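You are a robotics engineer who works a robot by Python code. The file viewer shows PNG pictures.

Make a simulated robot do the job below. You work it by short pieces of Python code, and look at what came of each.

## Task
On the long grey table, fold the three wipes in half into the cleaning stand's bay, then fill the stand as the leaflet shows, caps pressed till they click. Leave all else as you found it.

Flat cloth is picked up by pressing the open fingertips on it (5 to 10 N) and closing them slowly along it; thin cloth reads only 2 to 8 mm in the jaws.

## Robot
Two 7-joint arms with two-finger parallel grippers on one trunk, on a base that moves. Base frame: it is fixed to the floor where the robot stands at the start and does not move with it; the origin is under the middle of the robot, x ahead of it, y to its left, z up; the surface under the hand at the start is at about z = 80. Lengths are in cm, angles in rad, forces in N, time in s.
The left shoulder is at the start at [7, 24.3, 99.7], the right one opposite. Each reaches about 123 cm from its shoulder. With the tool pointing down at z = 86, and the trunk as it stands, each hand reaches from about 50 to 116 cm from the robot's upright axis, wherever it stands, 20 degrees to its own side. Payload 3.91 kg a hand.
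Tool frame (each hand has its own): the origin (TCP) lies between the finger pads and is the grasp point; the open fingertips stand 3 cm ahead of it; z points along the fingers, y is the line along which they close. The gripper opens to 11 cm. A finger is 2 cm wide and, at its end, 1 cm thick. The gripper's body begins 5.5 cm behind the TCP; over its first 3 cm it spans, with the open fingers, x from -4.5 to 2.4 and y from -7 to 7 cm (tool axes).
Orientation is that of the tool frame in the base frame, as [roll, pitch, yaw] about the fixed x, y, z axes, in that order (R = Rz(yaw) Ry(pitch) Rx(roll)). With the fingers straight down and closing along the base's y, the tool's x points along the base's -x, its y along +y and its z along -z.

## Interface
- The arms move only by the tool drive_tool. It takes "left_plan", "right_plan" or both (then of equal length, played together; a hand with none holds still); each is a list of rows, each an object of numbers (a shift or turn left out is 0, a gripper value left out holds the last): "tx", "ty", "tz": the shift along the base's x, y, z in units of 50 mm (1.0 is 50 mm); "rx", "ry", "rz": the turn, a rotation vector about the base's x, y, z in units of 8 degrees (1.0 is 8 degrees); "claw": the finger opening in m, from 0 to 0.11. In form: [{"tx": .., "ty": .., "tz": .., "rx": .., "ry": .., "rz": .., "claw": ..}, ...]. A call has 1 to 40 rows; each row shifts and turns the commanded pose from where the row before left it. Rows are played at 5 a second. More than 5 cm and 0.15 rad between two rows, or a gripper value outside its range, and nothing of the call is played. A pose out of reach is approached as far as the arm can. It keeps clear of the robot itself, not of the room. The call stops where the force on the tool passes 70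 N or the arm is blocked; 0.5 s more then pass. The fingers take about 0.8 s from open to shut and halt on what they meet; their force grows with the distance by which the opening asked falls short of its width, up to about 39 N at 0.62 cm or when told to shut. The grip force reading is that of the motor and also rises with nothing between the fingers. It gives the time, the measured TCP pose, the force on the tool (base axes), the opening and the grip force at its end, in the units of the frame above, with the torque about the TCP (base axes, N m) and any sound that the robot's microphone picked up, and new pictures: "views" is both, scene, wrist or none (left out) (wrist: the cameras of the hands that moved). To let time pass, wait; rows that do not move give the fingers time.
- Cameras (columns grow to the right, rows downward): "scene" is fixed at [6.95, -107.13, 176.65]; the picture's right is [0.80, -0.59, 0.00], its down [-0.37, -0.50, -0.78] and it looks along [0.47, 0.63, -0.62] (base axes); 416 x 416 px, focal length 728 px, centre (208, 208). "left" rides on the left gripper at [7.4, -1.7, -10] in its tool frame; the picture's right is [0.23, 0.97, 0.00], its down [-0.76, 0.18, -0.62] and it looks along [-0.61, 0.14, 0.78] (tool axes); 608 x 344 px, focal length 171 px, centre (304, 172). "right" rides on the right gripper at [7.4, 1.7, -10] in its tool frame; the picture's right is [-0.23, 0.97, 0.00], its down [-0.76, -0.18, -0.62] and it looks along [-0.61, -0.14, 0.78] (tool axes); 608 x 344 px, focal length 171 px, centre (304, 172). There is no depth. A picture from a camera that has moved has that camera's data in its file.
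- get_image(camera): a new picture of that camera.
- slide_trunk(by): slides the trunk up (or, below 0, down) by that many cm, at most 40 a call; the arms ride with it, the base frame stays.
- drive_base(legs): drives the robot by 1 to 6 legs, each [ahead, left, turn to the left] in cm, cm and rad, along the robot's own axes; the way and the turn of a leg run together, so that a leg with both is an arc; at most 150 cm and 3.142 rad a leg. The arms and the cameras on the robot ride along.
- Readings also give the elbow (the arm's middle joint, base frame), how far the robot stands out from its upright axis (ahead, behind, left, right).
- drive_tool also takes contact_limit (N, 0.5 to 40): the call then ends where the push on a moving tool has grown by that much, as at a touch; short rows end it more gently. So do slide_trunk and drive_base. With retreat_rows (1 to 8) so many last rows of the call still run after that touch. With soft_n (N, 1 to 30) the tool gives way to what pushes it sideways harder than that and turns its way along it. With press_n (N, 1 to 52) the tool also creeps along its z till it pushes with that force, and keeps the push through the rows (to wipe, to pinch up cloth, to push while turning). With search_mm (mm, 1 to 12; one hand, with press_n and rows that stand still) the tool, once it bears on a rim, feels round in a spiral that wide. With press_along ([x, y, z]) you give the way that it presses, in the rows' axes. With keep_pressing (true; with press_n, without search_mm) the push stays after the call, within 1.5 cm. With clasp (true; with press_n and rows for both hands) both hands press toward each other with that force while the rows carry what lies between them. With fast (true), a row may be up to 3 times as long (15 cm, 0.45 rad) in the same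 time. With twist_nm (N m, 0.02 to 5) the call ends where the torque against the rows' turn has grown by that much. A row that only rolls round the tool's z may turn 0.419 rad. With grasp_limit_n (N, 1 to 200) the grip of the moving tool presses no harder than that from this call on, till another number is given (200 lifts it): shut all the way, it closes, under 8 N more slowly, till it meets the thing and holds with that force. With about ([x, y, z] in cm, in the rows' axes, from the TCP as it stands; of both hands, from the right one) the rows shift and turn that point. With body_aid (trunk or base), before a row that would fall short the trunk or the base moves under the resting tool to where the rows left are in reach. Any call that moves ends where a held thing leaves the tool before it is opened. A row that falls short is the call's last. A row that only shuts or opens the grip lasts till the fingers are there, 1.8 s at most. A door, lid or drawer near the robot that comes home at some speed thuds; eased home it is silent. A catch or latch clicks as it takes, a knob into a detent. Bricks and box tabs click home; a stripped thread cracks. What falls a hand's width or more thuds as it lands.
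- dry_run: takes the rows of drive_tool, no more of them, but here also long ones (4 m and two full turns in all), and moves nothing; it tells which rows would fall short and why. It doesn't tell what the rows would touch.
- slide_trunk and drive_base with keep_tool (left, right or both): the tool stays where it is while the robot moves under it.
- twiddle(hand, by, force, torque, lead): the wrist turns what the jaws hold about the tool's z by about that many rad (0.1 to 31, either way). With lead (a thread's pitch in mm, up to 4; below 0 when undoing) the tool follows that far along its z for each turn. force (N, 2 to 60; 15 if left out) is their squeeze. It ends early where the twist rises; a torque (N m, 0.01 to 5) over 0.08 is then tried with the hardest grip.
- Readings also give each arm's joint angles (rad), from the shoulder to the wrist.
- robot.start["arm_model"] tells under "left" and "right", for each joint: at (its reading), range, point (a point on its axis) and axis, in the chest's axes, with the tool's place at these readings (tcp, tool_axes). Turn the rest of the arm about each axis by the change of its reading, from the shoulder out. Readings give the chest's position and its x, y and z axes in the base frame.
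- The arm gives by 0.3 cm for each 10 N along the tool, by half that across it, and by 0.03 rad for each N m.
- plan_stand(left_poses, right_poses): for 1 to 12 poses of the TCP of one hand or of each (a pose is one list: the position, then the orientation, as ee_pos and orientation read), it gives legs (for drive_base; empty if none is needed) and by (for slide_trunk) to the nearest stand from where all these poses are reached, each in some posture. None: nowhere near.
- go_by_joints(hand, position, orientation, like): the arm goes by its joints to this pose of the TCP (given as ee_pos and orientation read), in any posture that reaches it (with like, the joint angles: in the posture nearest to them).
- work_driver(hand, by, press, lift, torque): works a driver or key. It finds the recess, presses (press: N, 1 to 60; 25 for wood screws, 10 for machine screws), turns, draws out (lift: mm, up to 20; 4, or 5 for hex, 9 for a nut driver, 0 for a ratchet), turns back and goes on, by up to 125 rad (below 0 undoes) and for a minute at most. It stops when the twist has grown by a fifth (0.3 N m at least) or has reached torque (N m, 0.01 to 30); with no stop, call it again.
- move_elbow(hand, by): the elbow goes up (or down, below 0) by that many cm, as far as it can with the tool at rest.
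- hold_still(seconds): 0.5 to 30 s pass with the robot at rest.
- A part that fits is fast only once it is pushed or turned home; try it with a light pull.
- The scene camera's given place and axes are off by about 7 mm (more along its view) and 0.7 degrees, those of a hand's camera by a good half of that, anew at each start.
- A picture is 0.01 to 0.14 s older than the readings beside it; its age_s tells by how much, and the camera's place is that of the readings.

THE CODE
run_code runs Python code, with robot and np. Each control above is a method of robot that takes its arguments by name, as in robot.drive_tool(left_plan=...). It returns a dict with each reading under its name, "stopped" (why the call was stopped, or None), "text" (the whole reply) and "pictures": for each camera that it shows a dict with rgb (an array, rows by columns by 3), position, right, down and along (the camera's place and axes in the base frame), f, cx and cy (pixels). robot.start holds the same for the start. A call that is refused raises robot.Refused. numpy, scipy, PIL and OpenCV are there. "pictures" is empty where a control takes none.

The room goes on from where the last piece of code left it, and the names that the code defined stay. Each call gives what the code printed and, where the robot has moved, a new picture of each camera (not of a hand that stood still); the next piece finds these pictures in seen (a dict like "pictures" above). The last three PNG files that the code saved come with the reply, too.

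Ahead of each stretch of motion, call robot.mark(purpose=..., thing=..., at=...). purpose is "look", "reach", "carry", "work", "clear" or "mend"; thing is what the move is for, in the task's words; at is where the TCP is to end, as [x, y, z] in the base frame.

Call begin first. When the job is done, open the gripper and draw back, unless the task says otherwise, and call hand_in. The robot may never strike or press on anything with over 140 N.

Request:
begin()

```text
The code runs in /workdir/runs/start0.
time_s: 0.0
left_ee_pos: [90.31, -3.0, 101.19]
left_orientation: [3.14, 0.002, -3.142]
left_force: [0.0, 0.0, 0.0]
left_torque: [0.0, 0.0, 0.0]
left_width: 10.99
left_gripper_force: 0.1
left_joint angles: [1.841, 0.286, -1.597, 1.236, 1.794, -1.693, 0.962]
left_elbow: [58.0, 36.0, 113.7]
right_ee_pos: [59.03, -69.44, 99.99]
right_orientation: [-3.14, 0.0, -3.14]
right_force: [0.0, 0.0, 0.0]
right_torque: [0.0, 0.0, 0.0]
right_width: 10.99
right_gripper_force: 0.1
right_joint angles: [0.105, 1.754, 0.119, 1.796, 1.794, -1.74, 0.244]
right_elbow: [9.6, -77.3, 110.3]
trunk travel left (down, up): [-44.2, 49.8]
robot x, y, heading: [0.18, 0.36, 0.003]
stands out: [96.0, 27.0, 44.0, 86.0]
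chest position: [0.86, -0.44, 99.61]
chest axes: [[1.0, 0.0002, -0.0087], [-0.0002, 1.0, 0.0045], [0.0087, -0.0045, 1.0]]
at 0 s; pictures: scene, right, left
```

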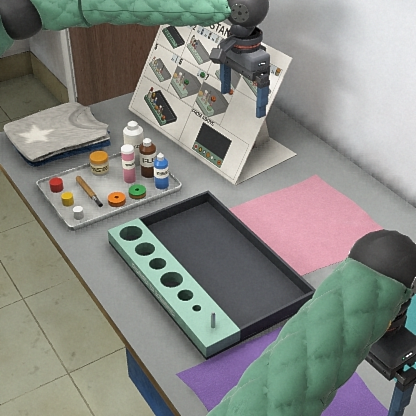

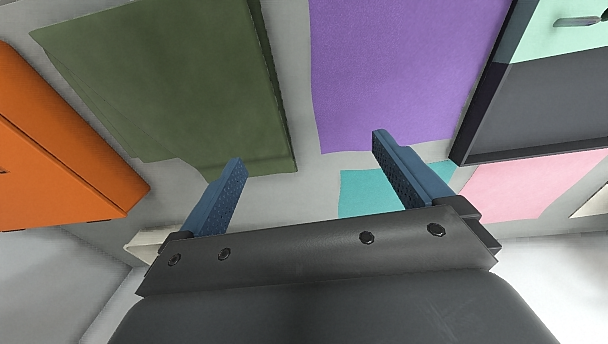

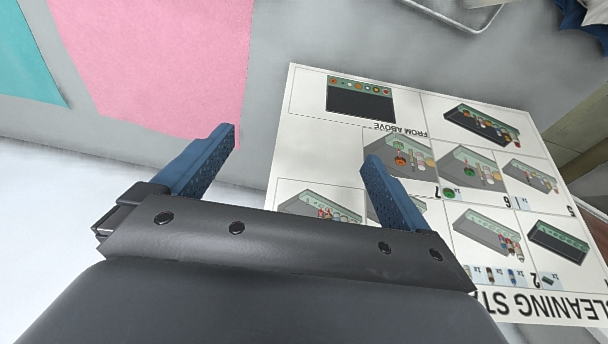

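```python
from PIL import Image
import json
print(robot.start.keys())
for k,v in robot.start['pictures'].items():
    print(k,{a:(b if a!='rgb' else b.shape) for a,b in v.items()})
print(robot.start['arm_model'])
def save(rgb,name,scale=3,crop=None,rot=0):
    im=Image.fromarray(np.asarray(rgb).astype(np.uint8))
    if crop: im=im.crop(crop)
    im=im.resize((int(im.width*scale),int(im.height*scale)),Image.LANCZOS)
    if rot: im=im.rotate(rot,expand=True)
    im.save(name)
P0=robot.start['pictures']
save(P0['scene']['rgb'],'s.png',3)
save(P0['left']['rgb'],'l.png',4,(260,50,608,344),180)
save(P0['scene']['rgb'],'s2.png',6,(20,0,300,240))
```

```text
dict_keys(['stopped', 'text', 'time_s', 'left_ee_pos', 'left_orientation', 'left_force', 'left_torque', 'left_width', 'left_gripper_force', 'left_joint angles', 'left_elbow', 'right_ee_pos', 'right_orientation', 'right_force', 'right_torque', 'right_width', 'right_gripper_force', 'right_joint angles', 'right_elbow', 'trunk travel left (down, up)', 'robot x, y, heading', 'stands out', 'chest position', 'chest axes', 'pictures', 'arm_model'])
scene {'position': array([   6.95, -107.13,  176.65]), 'right': array([ 0.8038, -0.595 ,  0.    ]), 'down': array([-0.3694, -0.4991, -0.7839]), 'along': array([ 0.4664,  0.63  , -0.621 ]), 'f': 728.0, 'cx': 208.0, 'cy': 208.0, 'age_s': 0.024, 'rgb': (416, 416, 3)}
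right {'position': array([ 51.62, -67.72, 110.04]), 'right': array([ 0.2244,  0.9745, -0.0015]), 'down': array([ 0.7633, -0.1748,  0.622 ]), 'along': array([ 0.6059, -0.1407, -0.783 ]), 'f': 170.6, 'cx': 304.0, 'cy': 172.0, 'age_s': 0.043, 'rgb': (344, 608, 3)}
left {'position': array([ 82.96,  -4.71, 111.26]), 'right': array([-0.2283,  0.9737,  0.0012]), 'down': array([0.7613, 0.1778, 0.6235]), 'along': array([ 0.6068,  0.1432, -0.7818]), 'f': 170.6, 'cx': 304.0, 'cy': 172.0, 'age_s': 0.048, 'rgb': (344, 608, 3)}
{'left': {'at': [1.8408, 0.28588, -1.59785, 1.23639, 1.79385, -1.69349, 0.96098], 'range': [[-1.15192, 2.96706], [-0.40143, 2.56563], [-2.56563, 2.56563], [0.03491, 2.51327], [-2.86234, 2.86234], [-2.00713, 2.00713], [-3.00197, 3.00197]], 'point': [[6.14, 16.03, 0.06], [6.14, 24.69, 0.02], [21.1, 29.29, 4.28], [57.05, 36.45, 14.43], [68.99, 25.63, 17.5], [88.19, -1.96, 22.22], [88.29, -2.0, 16.72]], 'axis': [[0.0, -1.0, 0.0045], [-0.275, 0.0043, 0.9614], [-0.9224, -0.2832, -0.2626], [0.2676, 0.0216, -0.9633], [-0.5658, 0.8128, -0.139], [-0.8198, -0.5725, -0.0109], [-0.0186, 0.0075, 0.9998]], 'slides': [False, False, False, False, False, False, False], 'tcp': [88.55, -2.1, 3.22], 'tool_axes': [[-0.9998, 0.0002, -0.0186], [0.0003, 1.0, -0.0075], [0.0186, -0.0075, -0.9998]]}, 'right': {'at': [0.10507, 1.7544, 0.11921, 1.79525, 1.7949, -1.73974, 0.24365], 'range': [[-1.15192, 2.96706], [-0.40143, 2.56563], [-2.56563, 2.56563], [0.03491, 2.51327], [-2.86234, 2.86234], [-2.00713, 2.00713], [-3.00197, 3.00197]], 'point': [[6.14, -15.14, 0.2], [6.13, -23.8, 0.23], [5.8, -39.74, 3.25], [8.62, -76.85, 11.13], [24.58, -76.54, 14.9], [56.95, -68.36, 21.07], [57.04, -68.42, 15.57]], 'axis': [[0.0, -1.0, 0.0045], [-0.9935, -0.0005, -0.1135], [-0.0208, -0.9824, 0.1858], [-0.2291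, 0.1856, 0.9556], [0.9534, 0.2408, 0.1818], [0.2424, -0.9701, 0.0139], [0.0168, -0.0101, -0.9998]], 'slides': [False, False, False, False, False, False, False], 'tcp': [57.27, -68.55, 2.07], 'tool_axes': [[-0.9999, -0.0014, -0.0168], [-0.0012, 0.9999, -0.0101], [0.0168, -0.0101, -0.9998]]}}
at 0 s; pictures: s.png, l.png, s2.png
```

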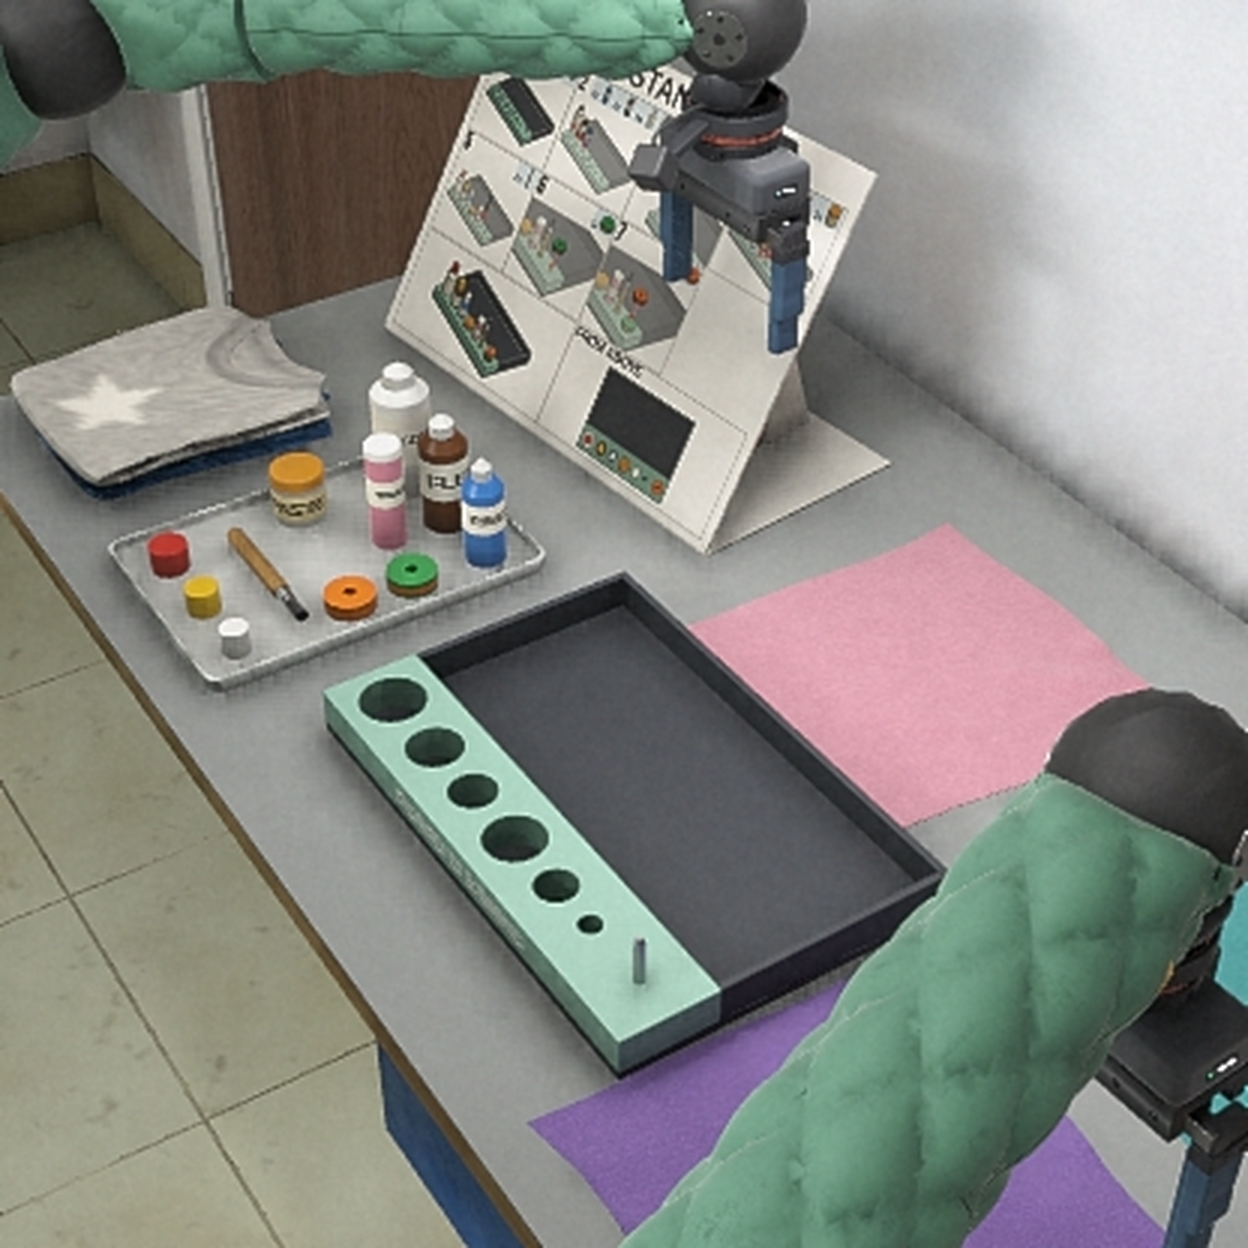

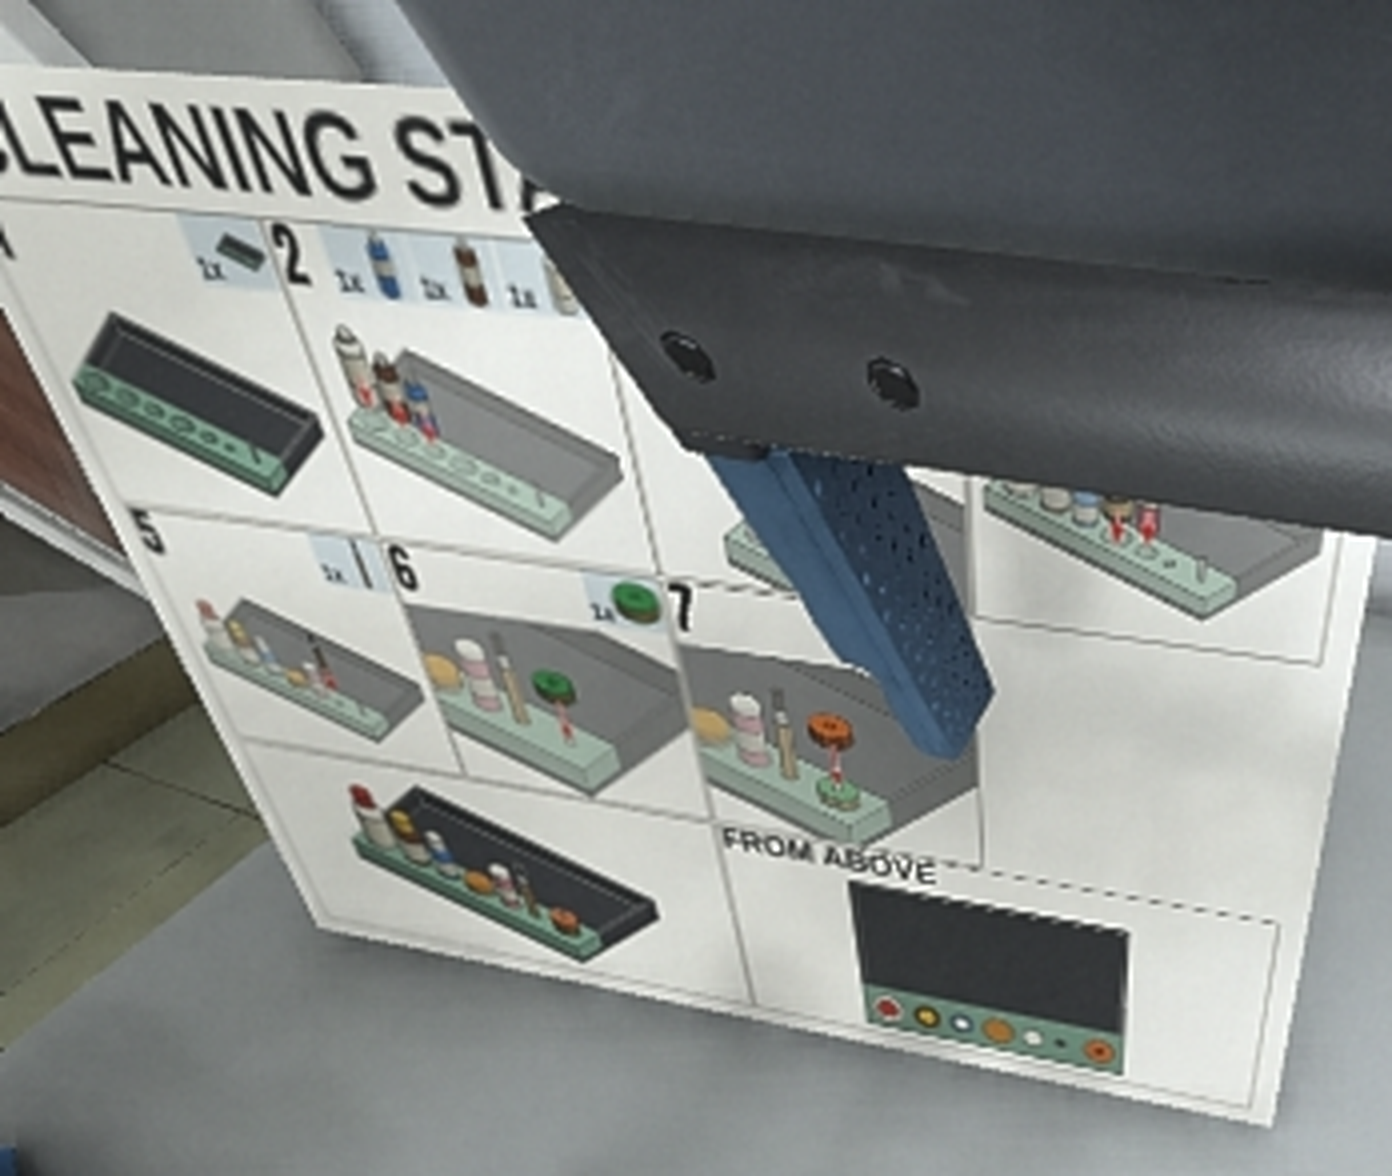

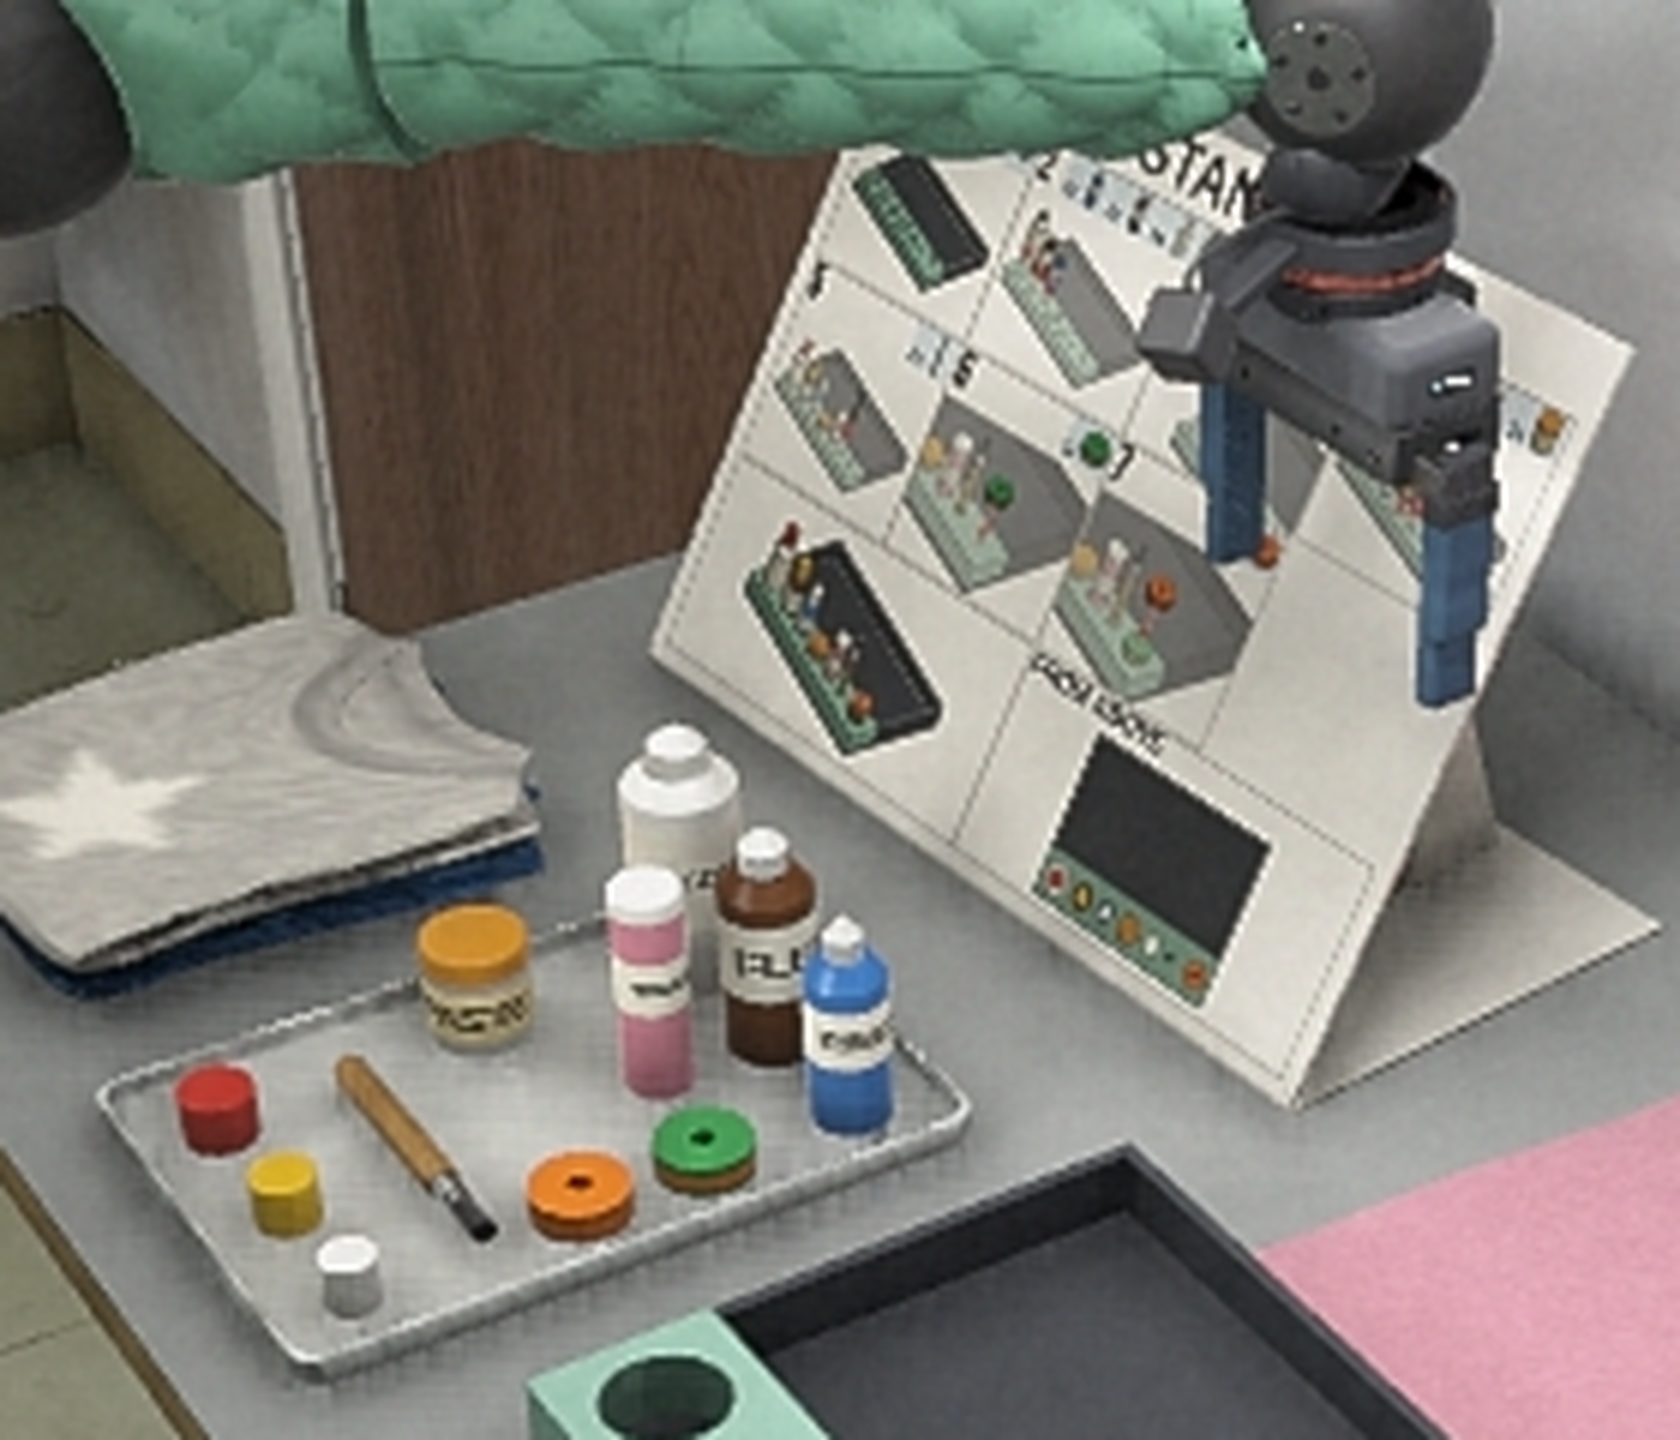

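```python
import cv2
from scipy.spatial.transform import Rotation as Rot
def ray(c,u,v):
    d=np.array(c['along'])+np.array(c['right'])*(u-c['cx'])/c['f']+np.array(c['down'])*(v-c['cy'])/c['f']
    return np.array(c['position'],float),d
def bp(c,u,v,z=80.):
    o,d=ray(c,u,v); return o+d*(z-o[2])/d[2]
def proj(c,p):
    q=np.asarray(p,float)-np.array(c['position'])
    zz=q@np.array(c['along'])
    return np.stack([c['cx']+c['f']*(q@np.array(c['right']))/zz, c['cy']+c['f']*(q@np.array(c['down']))/zz],-1)
def ortho(c,xr,yr,z=80.,s=10,grid=5,name=None):
    # picture: up = +x, left = +y
    xs=np.arange(xr[1],xr[0],-1/s); ys=np.arange(yr[1],yr[0],-1/s)
    X,Y=np.meshgrid(xs,ys,indexing='ij')
    Pw=np.stack([X,Y,np.full_like(X,z)],-1)
    uv=proj(c,Pw).astype(np.float32)
    zz=(Pw-np.array(c['position']))@np.array(c['along'])
    uv[zz<=0]=-10
    im=cv2.remap(np.ascontiguousarray(c['rgb']).astype(np.uint8),uv[...,0]-0.5,uv[...,1]-0.5,cv2.INTER_CUBIC)
    if grid:
        ov=im.copy()
        for x in np.arange(np.ceil(xr[0]/grid)*grid,xr[1],grid):
            r=int(round((xr[1]-x)*s)); cv2.line(ov,(0,r),(im.shape[1],r),(255,255,0),1)
        for y in np.arange(np.ceil(yr[0]/grid)*grid,yr[1],grid):
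            r=int(round((yr[1]-y)*s)); cv2.line(ov,(r,0),(r,im.shape[0]),(255,255,0),1)
        im=cv2.addWeighted(im,0.7,ov,0.3,0)
        for x in np.arange(np.ceil(xr[0]/grid)*grid,xr[1],grid):
            r=int(round((xr[1]-x)*s)); cv2.putText(im,f'{x:g}',(2,r-2),0,0.45,(255,0,0),1)
        for y in np.arange(np.ceil(yr[0]/grid)*grid,yr[1],grid):
            r=int(round((yr[1]-y)*s)); cv2.putText(im,f'{y:g}',(r+2,12),0,0.45,(255,0,0),1)
    if name: Image.fromarray(im).save(name)
    return im
ortho(P0['scene'],(35,125),(-90,50),name='a.png')
ortho(P0['right'],(35,125),(-120,20),name='b.png')
ortho(P0['left'],(35,125),(-90,50),name='c.png')
```

```text
at 0 s; pictures: a.png, b.png, c.png
```

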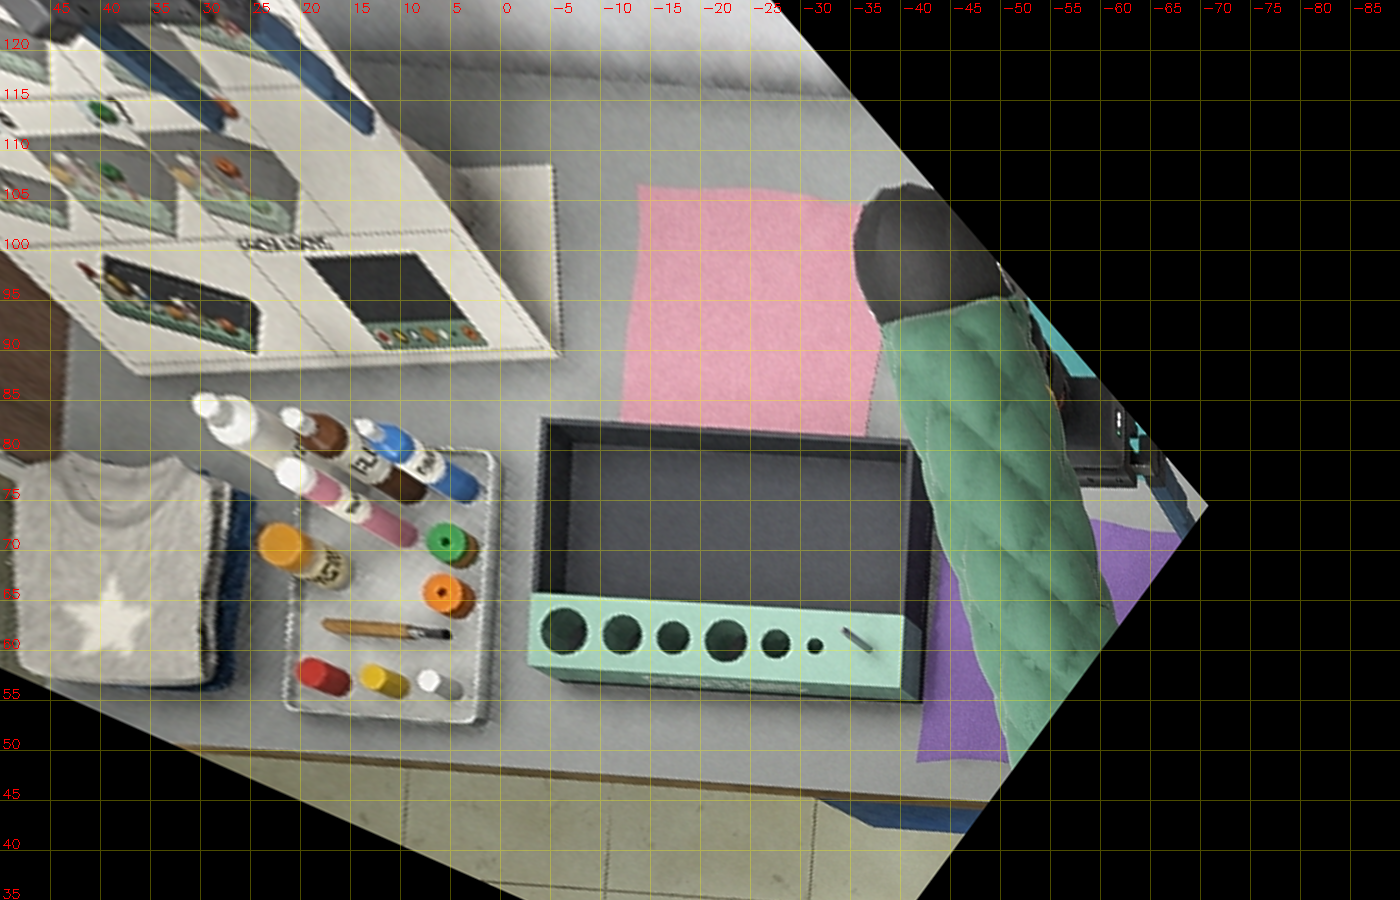

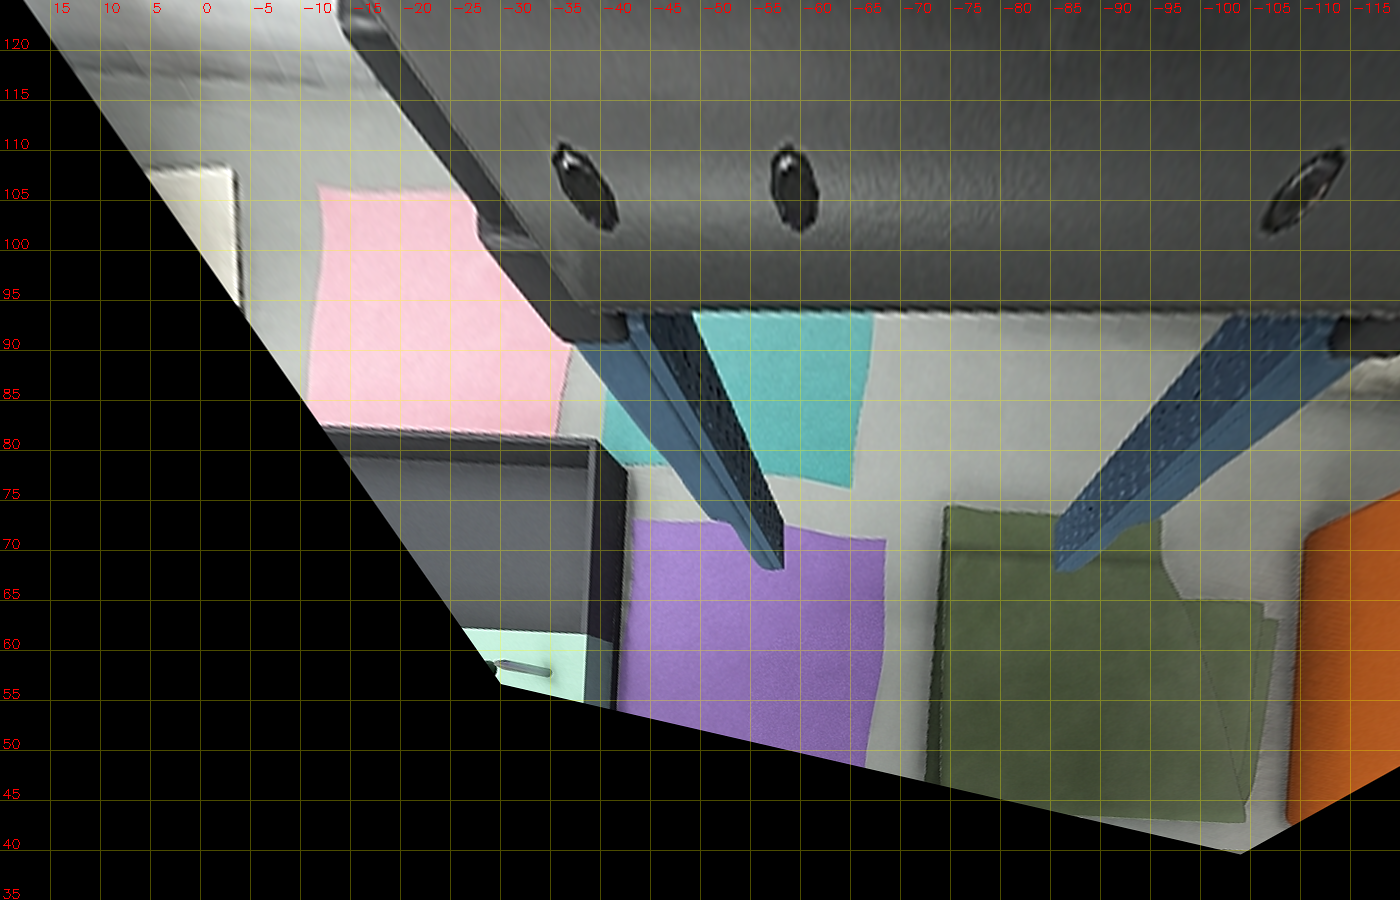

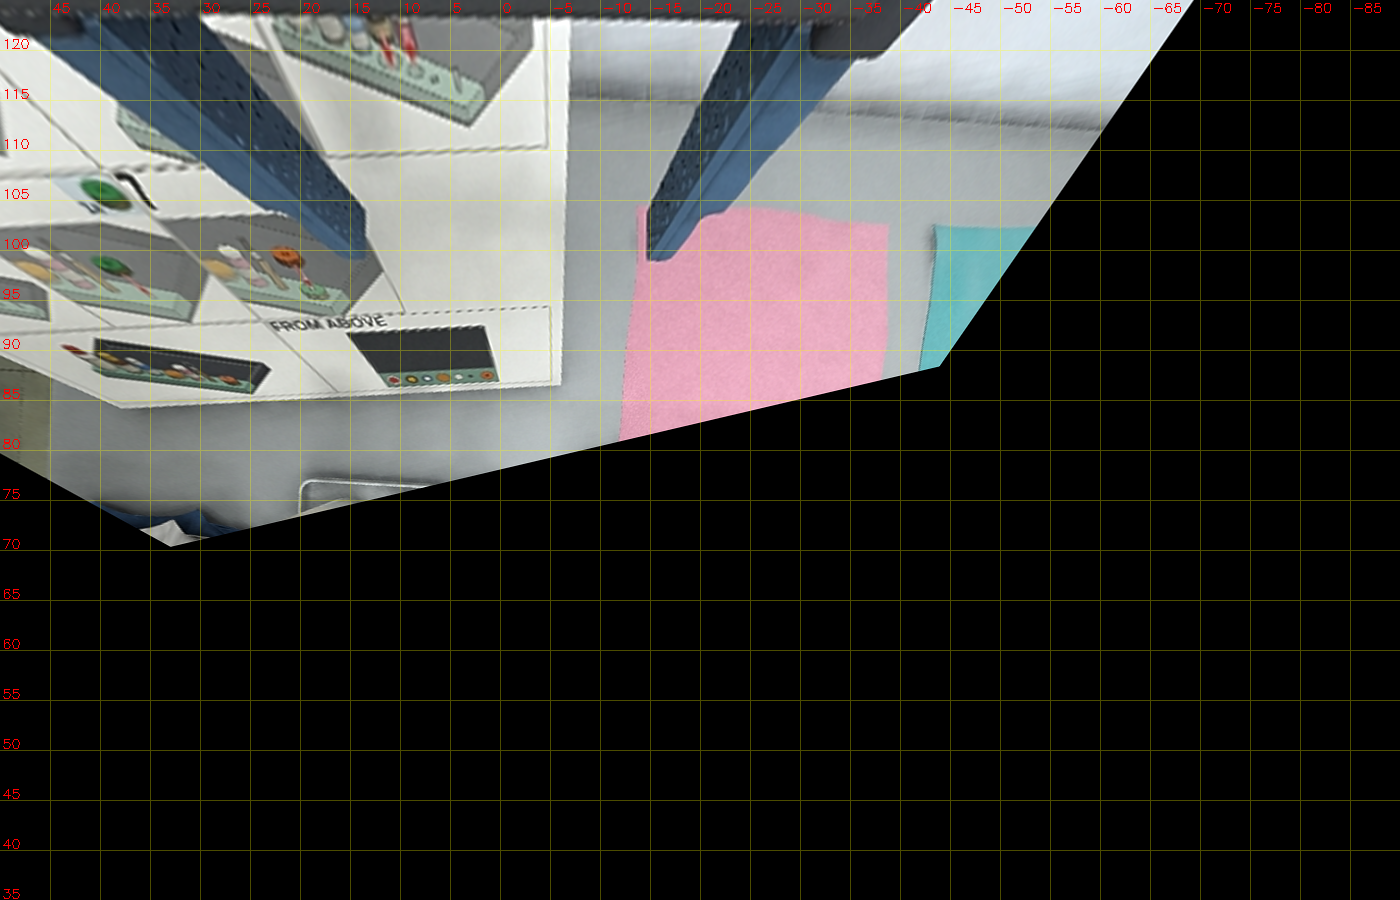

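```python
yawR=[np.pi,0,-np.pi/2]
print(Rot.from_euler('xyz',yawR).as_matrix().round(2))
L=[[93,-15,83]+yawR,[90,-44,83]+yawR,[61,-46,83]+yawR,[66,-15,85]+yawR,[78,-15,98]+yawR,[56,15,84,np.pi,0,np.pi],[75,3,90,np.pi,0,np.pi],[58,-9,95,np.pi,0,np.pi],[57,-37,90,np.pi,0,np.pi]]
R=[[92,-34,83]+yawR,[89,-63,83]+yawR,[60,-65,83]+yawR,[65,-34,85]+yawR,[78,-34,98]+yawR]
r=robot.plan_stand(left_poses=L,right_poses=R)
print(r)
# leaflet corners
c=P0['scene']
for uv in [(236,184),(129,108),(296,154)]: print(bp(c,*uv))
o,d=ray(c,292,58.5)
for y in (-4,-5,-6): print(o+d*(y-o[1])/d[1])
```

```text
[[ 0. -1. -0.]
 [-1. -0. -0.]
 [ 0.  0. -1.]]
{'stopped': None, 'text': 'legs: [[7.5, -22.5, 0.0]]\nby: 0.0', 'legs': [[7.5, -22.5, 0.0]], 'by': 0.0, 'pictures': {}}
[89.68871588 -5.86604496 80.        ]
[87.89616602 36.55391254 80.        ]
[108.42682258  -4.94315771  80.        ]
[105.60040316  -4.         105.18409749]
[104.64383957  -5.         105.87706659]
[103.68727598  -6.         106.57003568]
at 0 s; pictures: scene
```

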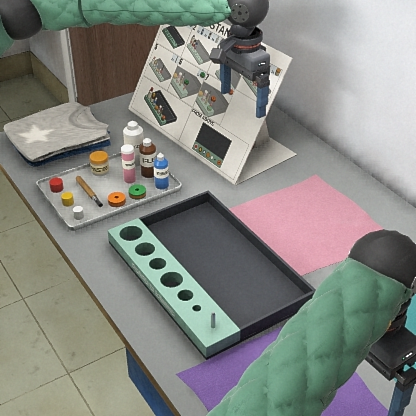

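```python
robot.mark(purpose="reach",thing="the wipes",at=[90.3,-3.0,101.2])
r=robot.drive_base(legs=[[0,-28,0]],keep_tool="both")
print(r['text'])
S=r
```

```text
time_s: 6.1
left_ee_pos: [90.34, -3.01, 101.17]
left_orientation: [3.14, 0.0, 3.14]
left_force: [0.1, 0.0, 0.1]
left_torque: [0.0, 0.02, 0.01]
left_width: 10.99
left_gripper_force: 0.1
left_joint angles: [1.85, 0.668, -1.611, 1.379, 1.756, -1.737, 0.721]
left_elbow: [50.1, 26.9, 111.8]
right_ee_pos: [58.98, -69.4, 99.96]
right_orientation: [-3.142, -0.002, -3.14]
right_force: [0.0, -0.1, 0.0]
right_torque: [0.0, 0.0, 0.01]
right_width: 10.99
right_gripper_force: 0.0
right_joint angles: [-0.255, 2.11, 0.403, 2.122, 2.066, -1.386, 0.682]
right_elbow: [17.59, -97.9, 126.8]
trunk travel left (down, up): [-44.1, 49.9]
robot x, y, heading: [0.12, -27.8, -0.006]
stands out: [96.0, 27.0, 63.0, 80.0]
chest position: [0.88, -28.1, 99.53]
chest axes: [[1.0, -0.0006, -0.0087], [0.0006, 1.0, 0.0015], [0.0087, -0.0015, 1.0]]
at 6 s; pictures: scene
```

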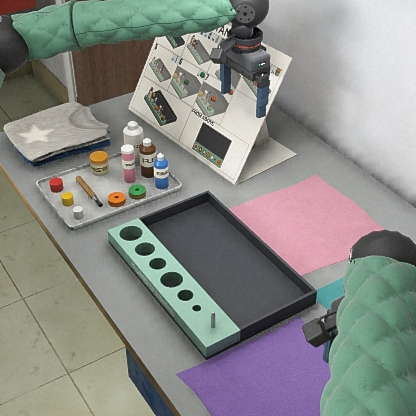

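```python
from scipy.spatial.transform import Slerp
from scipy.ndimage import gaussian_filter1d
LOG=[]   # all pictures with the hand's pose
def upd(r,tag=''):
    global S
    S=r
    for k,c in r.get('pictures',{}).items():
        d=dict(c); d['cam']=k; d['tag']=tag; d['t']=r.get('time_s')
        if k!='scene' and k+'_ee_pos' in r:
            d['ee']=np.array(r[k+'_ee_pos']); d['ori']=np.array(r[k+'_orientation']); d['width']=r[k+'_width']
        LOG.append(d)
    return r
def pose(h): return np.array(S[h+'_ee_pos'],float), Rot.from_euler('xyz',S[h+'_orientation'])
RD=Rot.from_euler('xyz',[np.pi,0,np.pi])
def Rz(deg): return Rot.from_rotvec([0,0,np.radians(deg)])
def Ry(deg): return Rot.from_rotvec([0,np.radians(deg),0])
def Rx(deg): return Rot.from_rotvec([np.radians(deg),0,0])
def plan(wps,v=4.0,w=0.13,blend=1.5,ease=1.5,start=None):
    """wps: {hand:[(pos,Rot or None,claw cm or None),...]} same count per hand -> {hand_plan:rows}"""
    hands=list(wps); n=len(wps[hands[0]])
    K={}
    for h in hands:
        p,R=pose(h) if not start else start[h]; cl=S[h+'_width']; use=False
        ps=[p];Rs=[R];cs=[cl]
        for q in wps[h]:
            q=list(q)+[None]*(3-len(q))
            ps.append(np.array(q[0],float) if q[0] is not None else ps[-1]); Rs.append(q[1] if q[1] is not None else Rs[-1])
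            cs.append(q[2] if q[2] is not None else cs[-1]); use|=q[2] is not None
        K[h]=(np.array(ps),Rs,np.array(cs),use)
    vs=np.broadcast_to(v,(n,))
    T=[0]
    for i in range(n):
        T.append(T[-1]+max(max(np.linalg.norm(K[h][0][i+1]-K[h][0][i])/vs[i],(K[h][1][i+1]*K[h][1][i].inv()).magnitude()/w,0.05) for h in hands))
    T=np.array(T); dt=0.02
    pad=ease
    tt=np.arange(-pad,T[-1]+pad+dt/2,dt); tc=np.clip(tt,0,T[-1])
    N=int(np.ceil(T[-1]+pad)); out={}
    ker=np.ones(int(pad/dt)|1); ker/=ker.sum()
    ts=np.linspace(-pad/2,T[-1]+pad/2,N+1)
    for h in hands:
        ps,Rs,cs,use=K[h]
        Pp=np.stack([np.interp(tc,T,ps[:,k]) for k in range(3)],1)
        Q=Slerp(T,Rot.concatenate(Rs))(tc).as_quat()
        for i in range(1,len(Q)):
            if Q[i]@Q[i-1]<0: Q[i]*=-1
        sm=lambda A: np.stack([np.convolve(np.pad(A[:,k],len(ker)//2,'edge'),ker,'valid') for k in range(A.shape[1])],1)
        Pp=sm(Pp);Q=sm(Q)
        Pn=np.stack([np.interp(ts,tt,Pp[:,k]) for k in range(3)],1); Qn=np.stack([np.interp(ts,tt,Q[:,k]) for k in range(4)],1)
        Pn[0]=ps[0];Pn[-1]=ps[-1];Qn[0]=Rs[0].as_quat();Qn[-1]=Rs[-1].as_quat()
        Rn=Rot.from_quat(Qn); Cn=np.interp(np.clip(ts,0,T[-1]),T,cs)
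        rows=[]
        for i in range(N):
            d=(Pn[i+1]-Pn[i])/5; rv=np.degrees((Rn[i+1]*Rn[i].inv()).as_rotvec())/8
            row=dict(tx=float(d[0]),ty=float(d[1]),tz=float(d[2]),rx=float(rv[0]),ry=float(rv[1]),rz=float(rv[2]))
            if use and abs(Cn[i+1]-cs[0])>1e-6: row['claw']=float(np.clip(Cn[i+1]/100,0,0.11))
            rows.append(row)
        out[h+'_plan']=rows
    return out
def show(r,hands=('left','right')):
    print('t',r.get('time_s'),'stopped:',r['stopped'])
    for h in hands:
        print(h,r[h+'_ee_pos'],r[h+'_orientation'],'F',r[h+'_force'],'T',r[h+'_torque'],'w',r[h+'_width'],'g',r[h+'_gripper_force'],'j',r[h+'_joint angles'],'elb',r[h+'_elbow'])
    known=('time_s','left_','right_','trunk travel','robot x','stands out','chest ')
    for ln in r['text'].split('\n'):
        if not ln.startswith(known): print('  >',ln)
def go(wps,tag='',views='both',dry=False,pk={},**kw):
    pl=plan(wps,**pk)
    if dry:
        r=robot.dry_run(**pl); print(len(list(pl.values())[0]),'rows:',r['text']); return pl
    r=upd(robot.drive_tool(**pl,views=views,**kw),tag); show(r,list(wps)); return r
for k,c in P0.items():
    d=dict(c); d['cam']=k; d['tag']='start'; d['t']=0
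    if k!='scene': d['ee']=np.array(robot.start[k+'_ee_pos']); d['ori']=np.array(robot.start[k+'_orientation']); d['width']=10.99
    LOG.append(d)
upd(S,'base')
RW=Rz(86.5)*RD
print(RW.as_matrix().round(2))
W={'left':[([93,-15.3,94],RW,4.5)],'right':[([91.8,-34.3,94],RW,4.5)]}
pl=go(W,dry=True)
```

```text
[[-0.06 -1.   -0.  ]
 [-1.    0.06  0.  ]
 [ 0.    0.   -1.  ]]
14 rows: right hand would fall short: row 11, 12, 13, 14 (row 11: joint 1, 2 at its end (1 is at the shoulder); short by 2.1 cm and 0.052 rad; another posture of the arm reaches the last pose; with body_aid the robot looks for a place from which the rows are in reach)
at 6 s; pictures: scene
```

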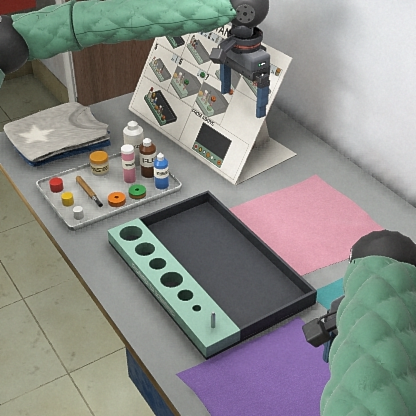

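```python
from scipy.optimize import least_squares
AM=robot.start['arm_model']
def fk(h,q,full=False):
    m=AM[h]; R=np.eye(3); t=np.zeros(3); pts=[]
    for i in range(7):
        a=np.array(m['axis'][i]); a=a/np.linalg.norm(a); p=np.array(m['point'][i])
        pts.append(R@p+t)
        Ri=Rot.from_rotvec(a*(q[i]-m['at'][i])).as_matrix()
        t=R@(p-Ri@p)+t; R=R@Ri
    C=np.array(S['chest axes']).T; c0=np.array(S['chest position'])
    tcp=c0+C@(R@np.array(m['tcp'])+t); Rt=C@R@np.array(m['tool_axes']).T
    if full: return tcp,Rt,[c0+C@p for p in pts]
    return tcp,Rt
for h in ('left','right'):
    p,R,pts=fk(h,S[h+'_joint angles'],True); print(p.round(1),R.round(2).tolist(),pts[3].round(1))
def ik(h,p,R,q0,ez=None,wq=0.02):
    rng=np.array(AM[h]['range'])
    def f(q):
        t,Rt,pts=fk(h,q,True)
        e=list(t-p)+list(30*(Rot.from_matrix(Rt)*R.inv()).as_rotvec())+list(wq*(q-q0))
        if ez is not None: e.append(0.1*(pts[3][2]-ez))
        return np.array(e)
    s=least_squares(f,np.clip(q0,rng[:,0]+1e-3,rng[:,1]-1e-3),bounds=(rng[:,0],rng[:,1]))
    t,Rt,pts=fk(h,s.x,True)
    return s.x,np.linalg.norm(t-p),pts[3]
q0=np.array(S['right_joint angles'])
for ez in (95,100,105,110,115):
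  for seed in ([1.7,0.6,1.5,1.3,1.8,-1.7,0],[1.7,0.6,-1.5,1.3,1.8,-1.7,0]):
    q,e,el=ik('right',np.array([91.8,-34.3,97]),RW,np.array(seed),ez)
    dev=[fk('right',q0+(q-q0)*s)[0].round(0).tolist() for s in (0.25,0.5,0.75)]
    print(ez,q.round(2),round(e,2),el.round(1),dev)
```

```text
[ 89.5  -2.6 101.9] [[-1.0, 0.0, 0.01], [0.0, 1.0, -0.0], [-0.01, -0.0, -1.0]] [ 50.1  27.2 111.6]
[ 58.1 -69.  100.7] [[-1.0, -0.0, 0.01], [-0.0, 1.0, -0.01], [-0.01, -0.01, -1.0]] [ 17.6 -97.5 127. ]
95 [ 1.46  0.33 -1.03  1.27  1.3  -2.01 -0.66] 0.01 [ 59.1 -66.4  95.8] [[60.0, -89.0, 96.0], [70.0, -87.0, 84.0], [85.0, -65.0, 83.0]]
95 [ 1.46  0.33 -1.03  1.27  1.3  -2.01 -0.66] 0.01 [ 59.1 -66.4  95.8] [[60.0, -89.0, 96.0], [70.0, -87.0, 84.0], [85.0, -65.0, 83.0]]
100 [ 1.55  0.37 -1.2   1.27  1.44 -1.91 -0.63] 0.0 [ 58.7 -68.3 100. ] [[60.0, -88.0, 96.0], [70.0, -85.0, 84.0], [85.0, -63.0, 83.0]]
100 [ 1.55  0.37 -1.2   1.27  1.44 -1.91 -0.63] 0.0 [ 58.7 -68.3 100. ] [[60.0, -88.0, 96.0], [70.0, -85.0, 84.0], [85.0, -63.0, 83.0]]
105 [ 1.66  0.4  -1.4   1.27  1.59 -1.79 -0.63] 0.0 [ 58.  -69.6 105. ] [[60.0, -88.0, 95.0], [70.0, -84.0, 83.0], [85.0, -60.0, 83.0]]
105 [ 1.66  0.4  -1.4   1.27  1.59 -1.79 -0.63] 0.0 [ 58.  -69.6 105. ] [[60.0, -88.0, 95.0], [70.0, -84.0, 83.0], [85.0, -60.0, 83.0]]
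110 [ 1.77  0.41 -1.59  1.27  1.73 -1.68 -0.64] 0.0 [ 57.1 -69.9 110. ] [[60.0, -87.0, 94.0], [71.0, -81.0, 82.0], [85.0, -57.0, 83.0]]
110 [ 1.77  0.41 -1.59  1.27  1.73 -1.68 -0.64] 0.0 [ 57.1 -69.9 110. ] [[60.0, -87.0, 94.0], [71.0, -81.0, 82.0], [85.0, -57.0, 83.0]]
115 [ 1.89  0.39 -1.79  1.27  1.88 -1.57 -0.66] 0.0 [ 56.  -69.3 115. ] [[60.0, -87.0, 94.0], [72.0, -79.0, 81.0], [85.0, -54.0, 83.0]]
115 [ 1.89  0.39 -1.79  1.27  1.88 -1.57 -0.66] 0.0 [ 56.  -69.3 115. ] [[60.0, -87.0, 94.0], [72.0, -79.0, 81.0], [85.0, -54.0, 83.0]]
at 6 s; pictures: none, as the robot has not moved
```

```python
robot.mark(purpose="reach",thing="pink wipe",at=[91.8,-34.3,98])
try:
    r=upd(robot.go_by_joints(hand='right',position=[91.8,-34.3,98],orientation=[float(x) for x in RW.as_euler('xyz')],like=[1.70,0.41,-1.48,1.27,1.65,-1.74,-0.64]))
    show(r)
except robot.Refused as e: print('refused',e)
```

```text
t 12.8 stopped: stopped (right hand): the arm was blocked (hand on something outside); the commanded pose is now the measured one
left [90.27, -3.03, 101.29] [3.14, 0.002, 3.14] F [0.0, -0.5, 0.1] T [0.09, 0.01, 0.01] w 10.99 g 0.1 j [1.85, 0.672, -1.609, 1.382, 1.756, -1.737, 0.721] elb [50.0, 27.0, 111.8]
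right [71.16, -78.61, 104.75] [2.536, 0.496, -2.7] F [0.0, 0.1, -0.2] T [0.0, 0.0, -0.01] w 10.99 g 0.0 j [1.147, 1.234, -0.639, 1.677, 2.119, -1.646, -0.049] elb [26.2, -102.6, 94.1]
  > the right wrist leant on something, up to 54 N
  > stops so far: 1
  > stopped (right hand): the arm was blocked (hand on something outside); the commanded pose is now the measured one
at 13 s; pictures: scene, right
```

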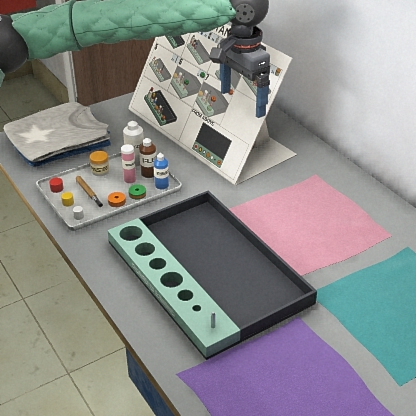

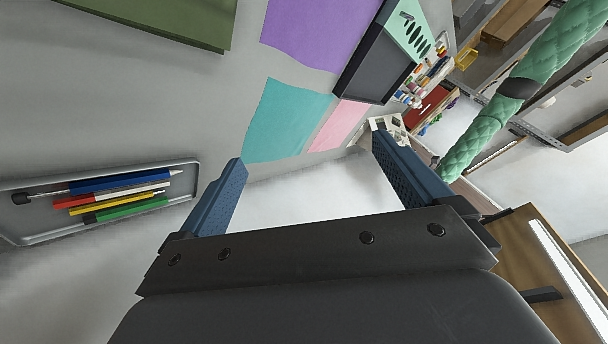

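```python
p,R,pts=fk('right',S['right_joint angles'],True)
print(p.round(1),R.round(2)); print(np.array(pts).round(1))
c=seen['right']; print({k:v for k,v in c.items() if k!='rgb'})
upd({**S,'pictures':seen},'blocked')
for nm,uv in dict(light1=(533,221),light2=(606,305),wood1=(531,203),wood2=(494,228),br=(545,295)).items():
    o,d=ray(c,*uv); print(nm,(d/np.linalg.norm(d)).round(2))
save(c['rgb'],'a.png',2.6)
save(P0['right']['rgb'],'b.png',2.6)
ortho(c,(35,125),(-130,10),name='c.png')
```

```text
[ 70.3 -78.1 105.7] [[-0.79 -0.6   0.12]
 [-0.38  0.63  0.68]
 [-0.48  0.49 -0.73]]
[[   7.   -43.3   99.7]
 [   7.   -52.    99.7]
 [  11.8  -67.3   97.5]
 [  26.3 -102.3   94.3]
 [  40.6 -101.   102.1]
 [  68.   -91.   119.5]
 [  68.7  -87.3  115.5]]
{'position': array([ 63.12, -87.15, 109.37]), 'right': array([-0.4003,  0.6961,  0.596 ]), 'down': array([ 0.6437, -0.2495,  0.7235]), 'along': array([ 0.6523,  0.6733, -0.3482]), 'f': 170.6, 'cx': 304.0, 'cy': 172.0, 'age_s': 0.047}
light1 [0.18 0.9  0.39]
light2 [0.2  0.79 0.58]
wood1 [0.14 0.93 0.34]
wood2 [0.27 0.89 0.36]
br [0.29 0.79 0.54]
at 13 s; pictures: a.png, b.png, c.png
```

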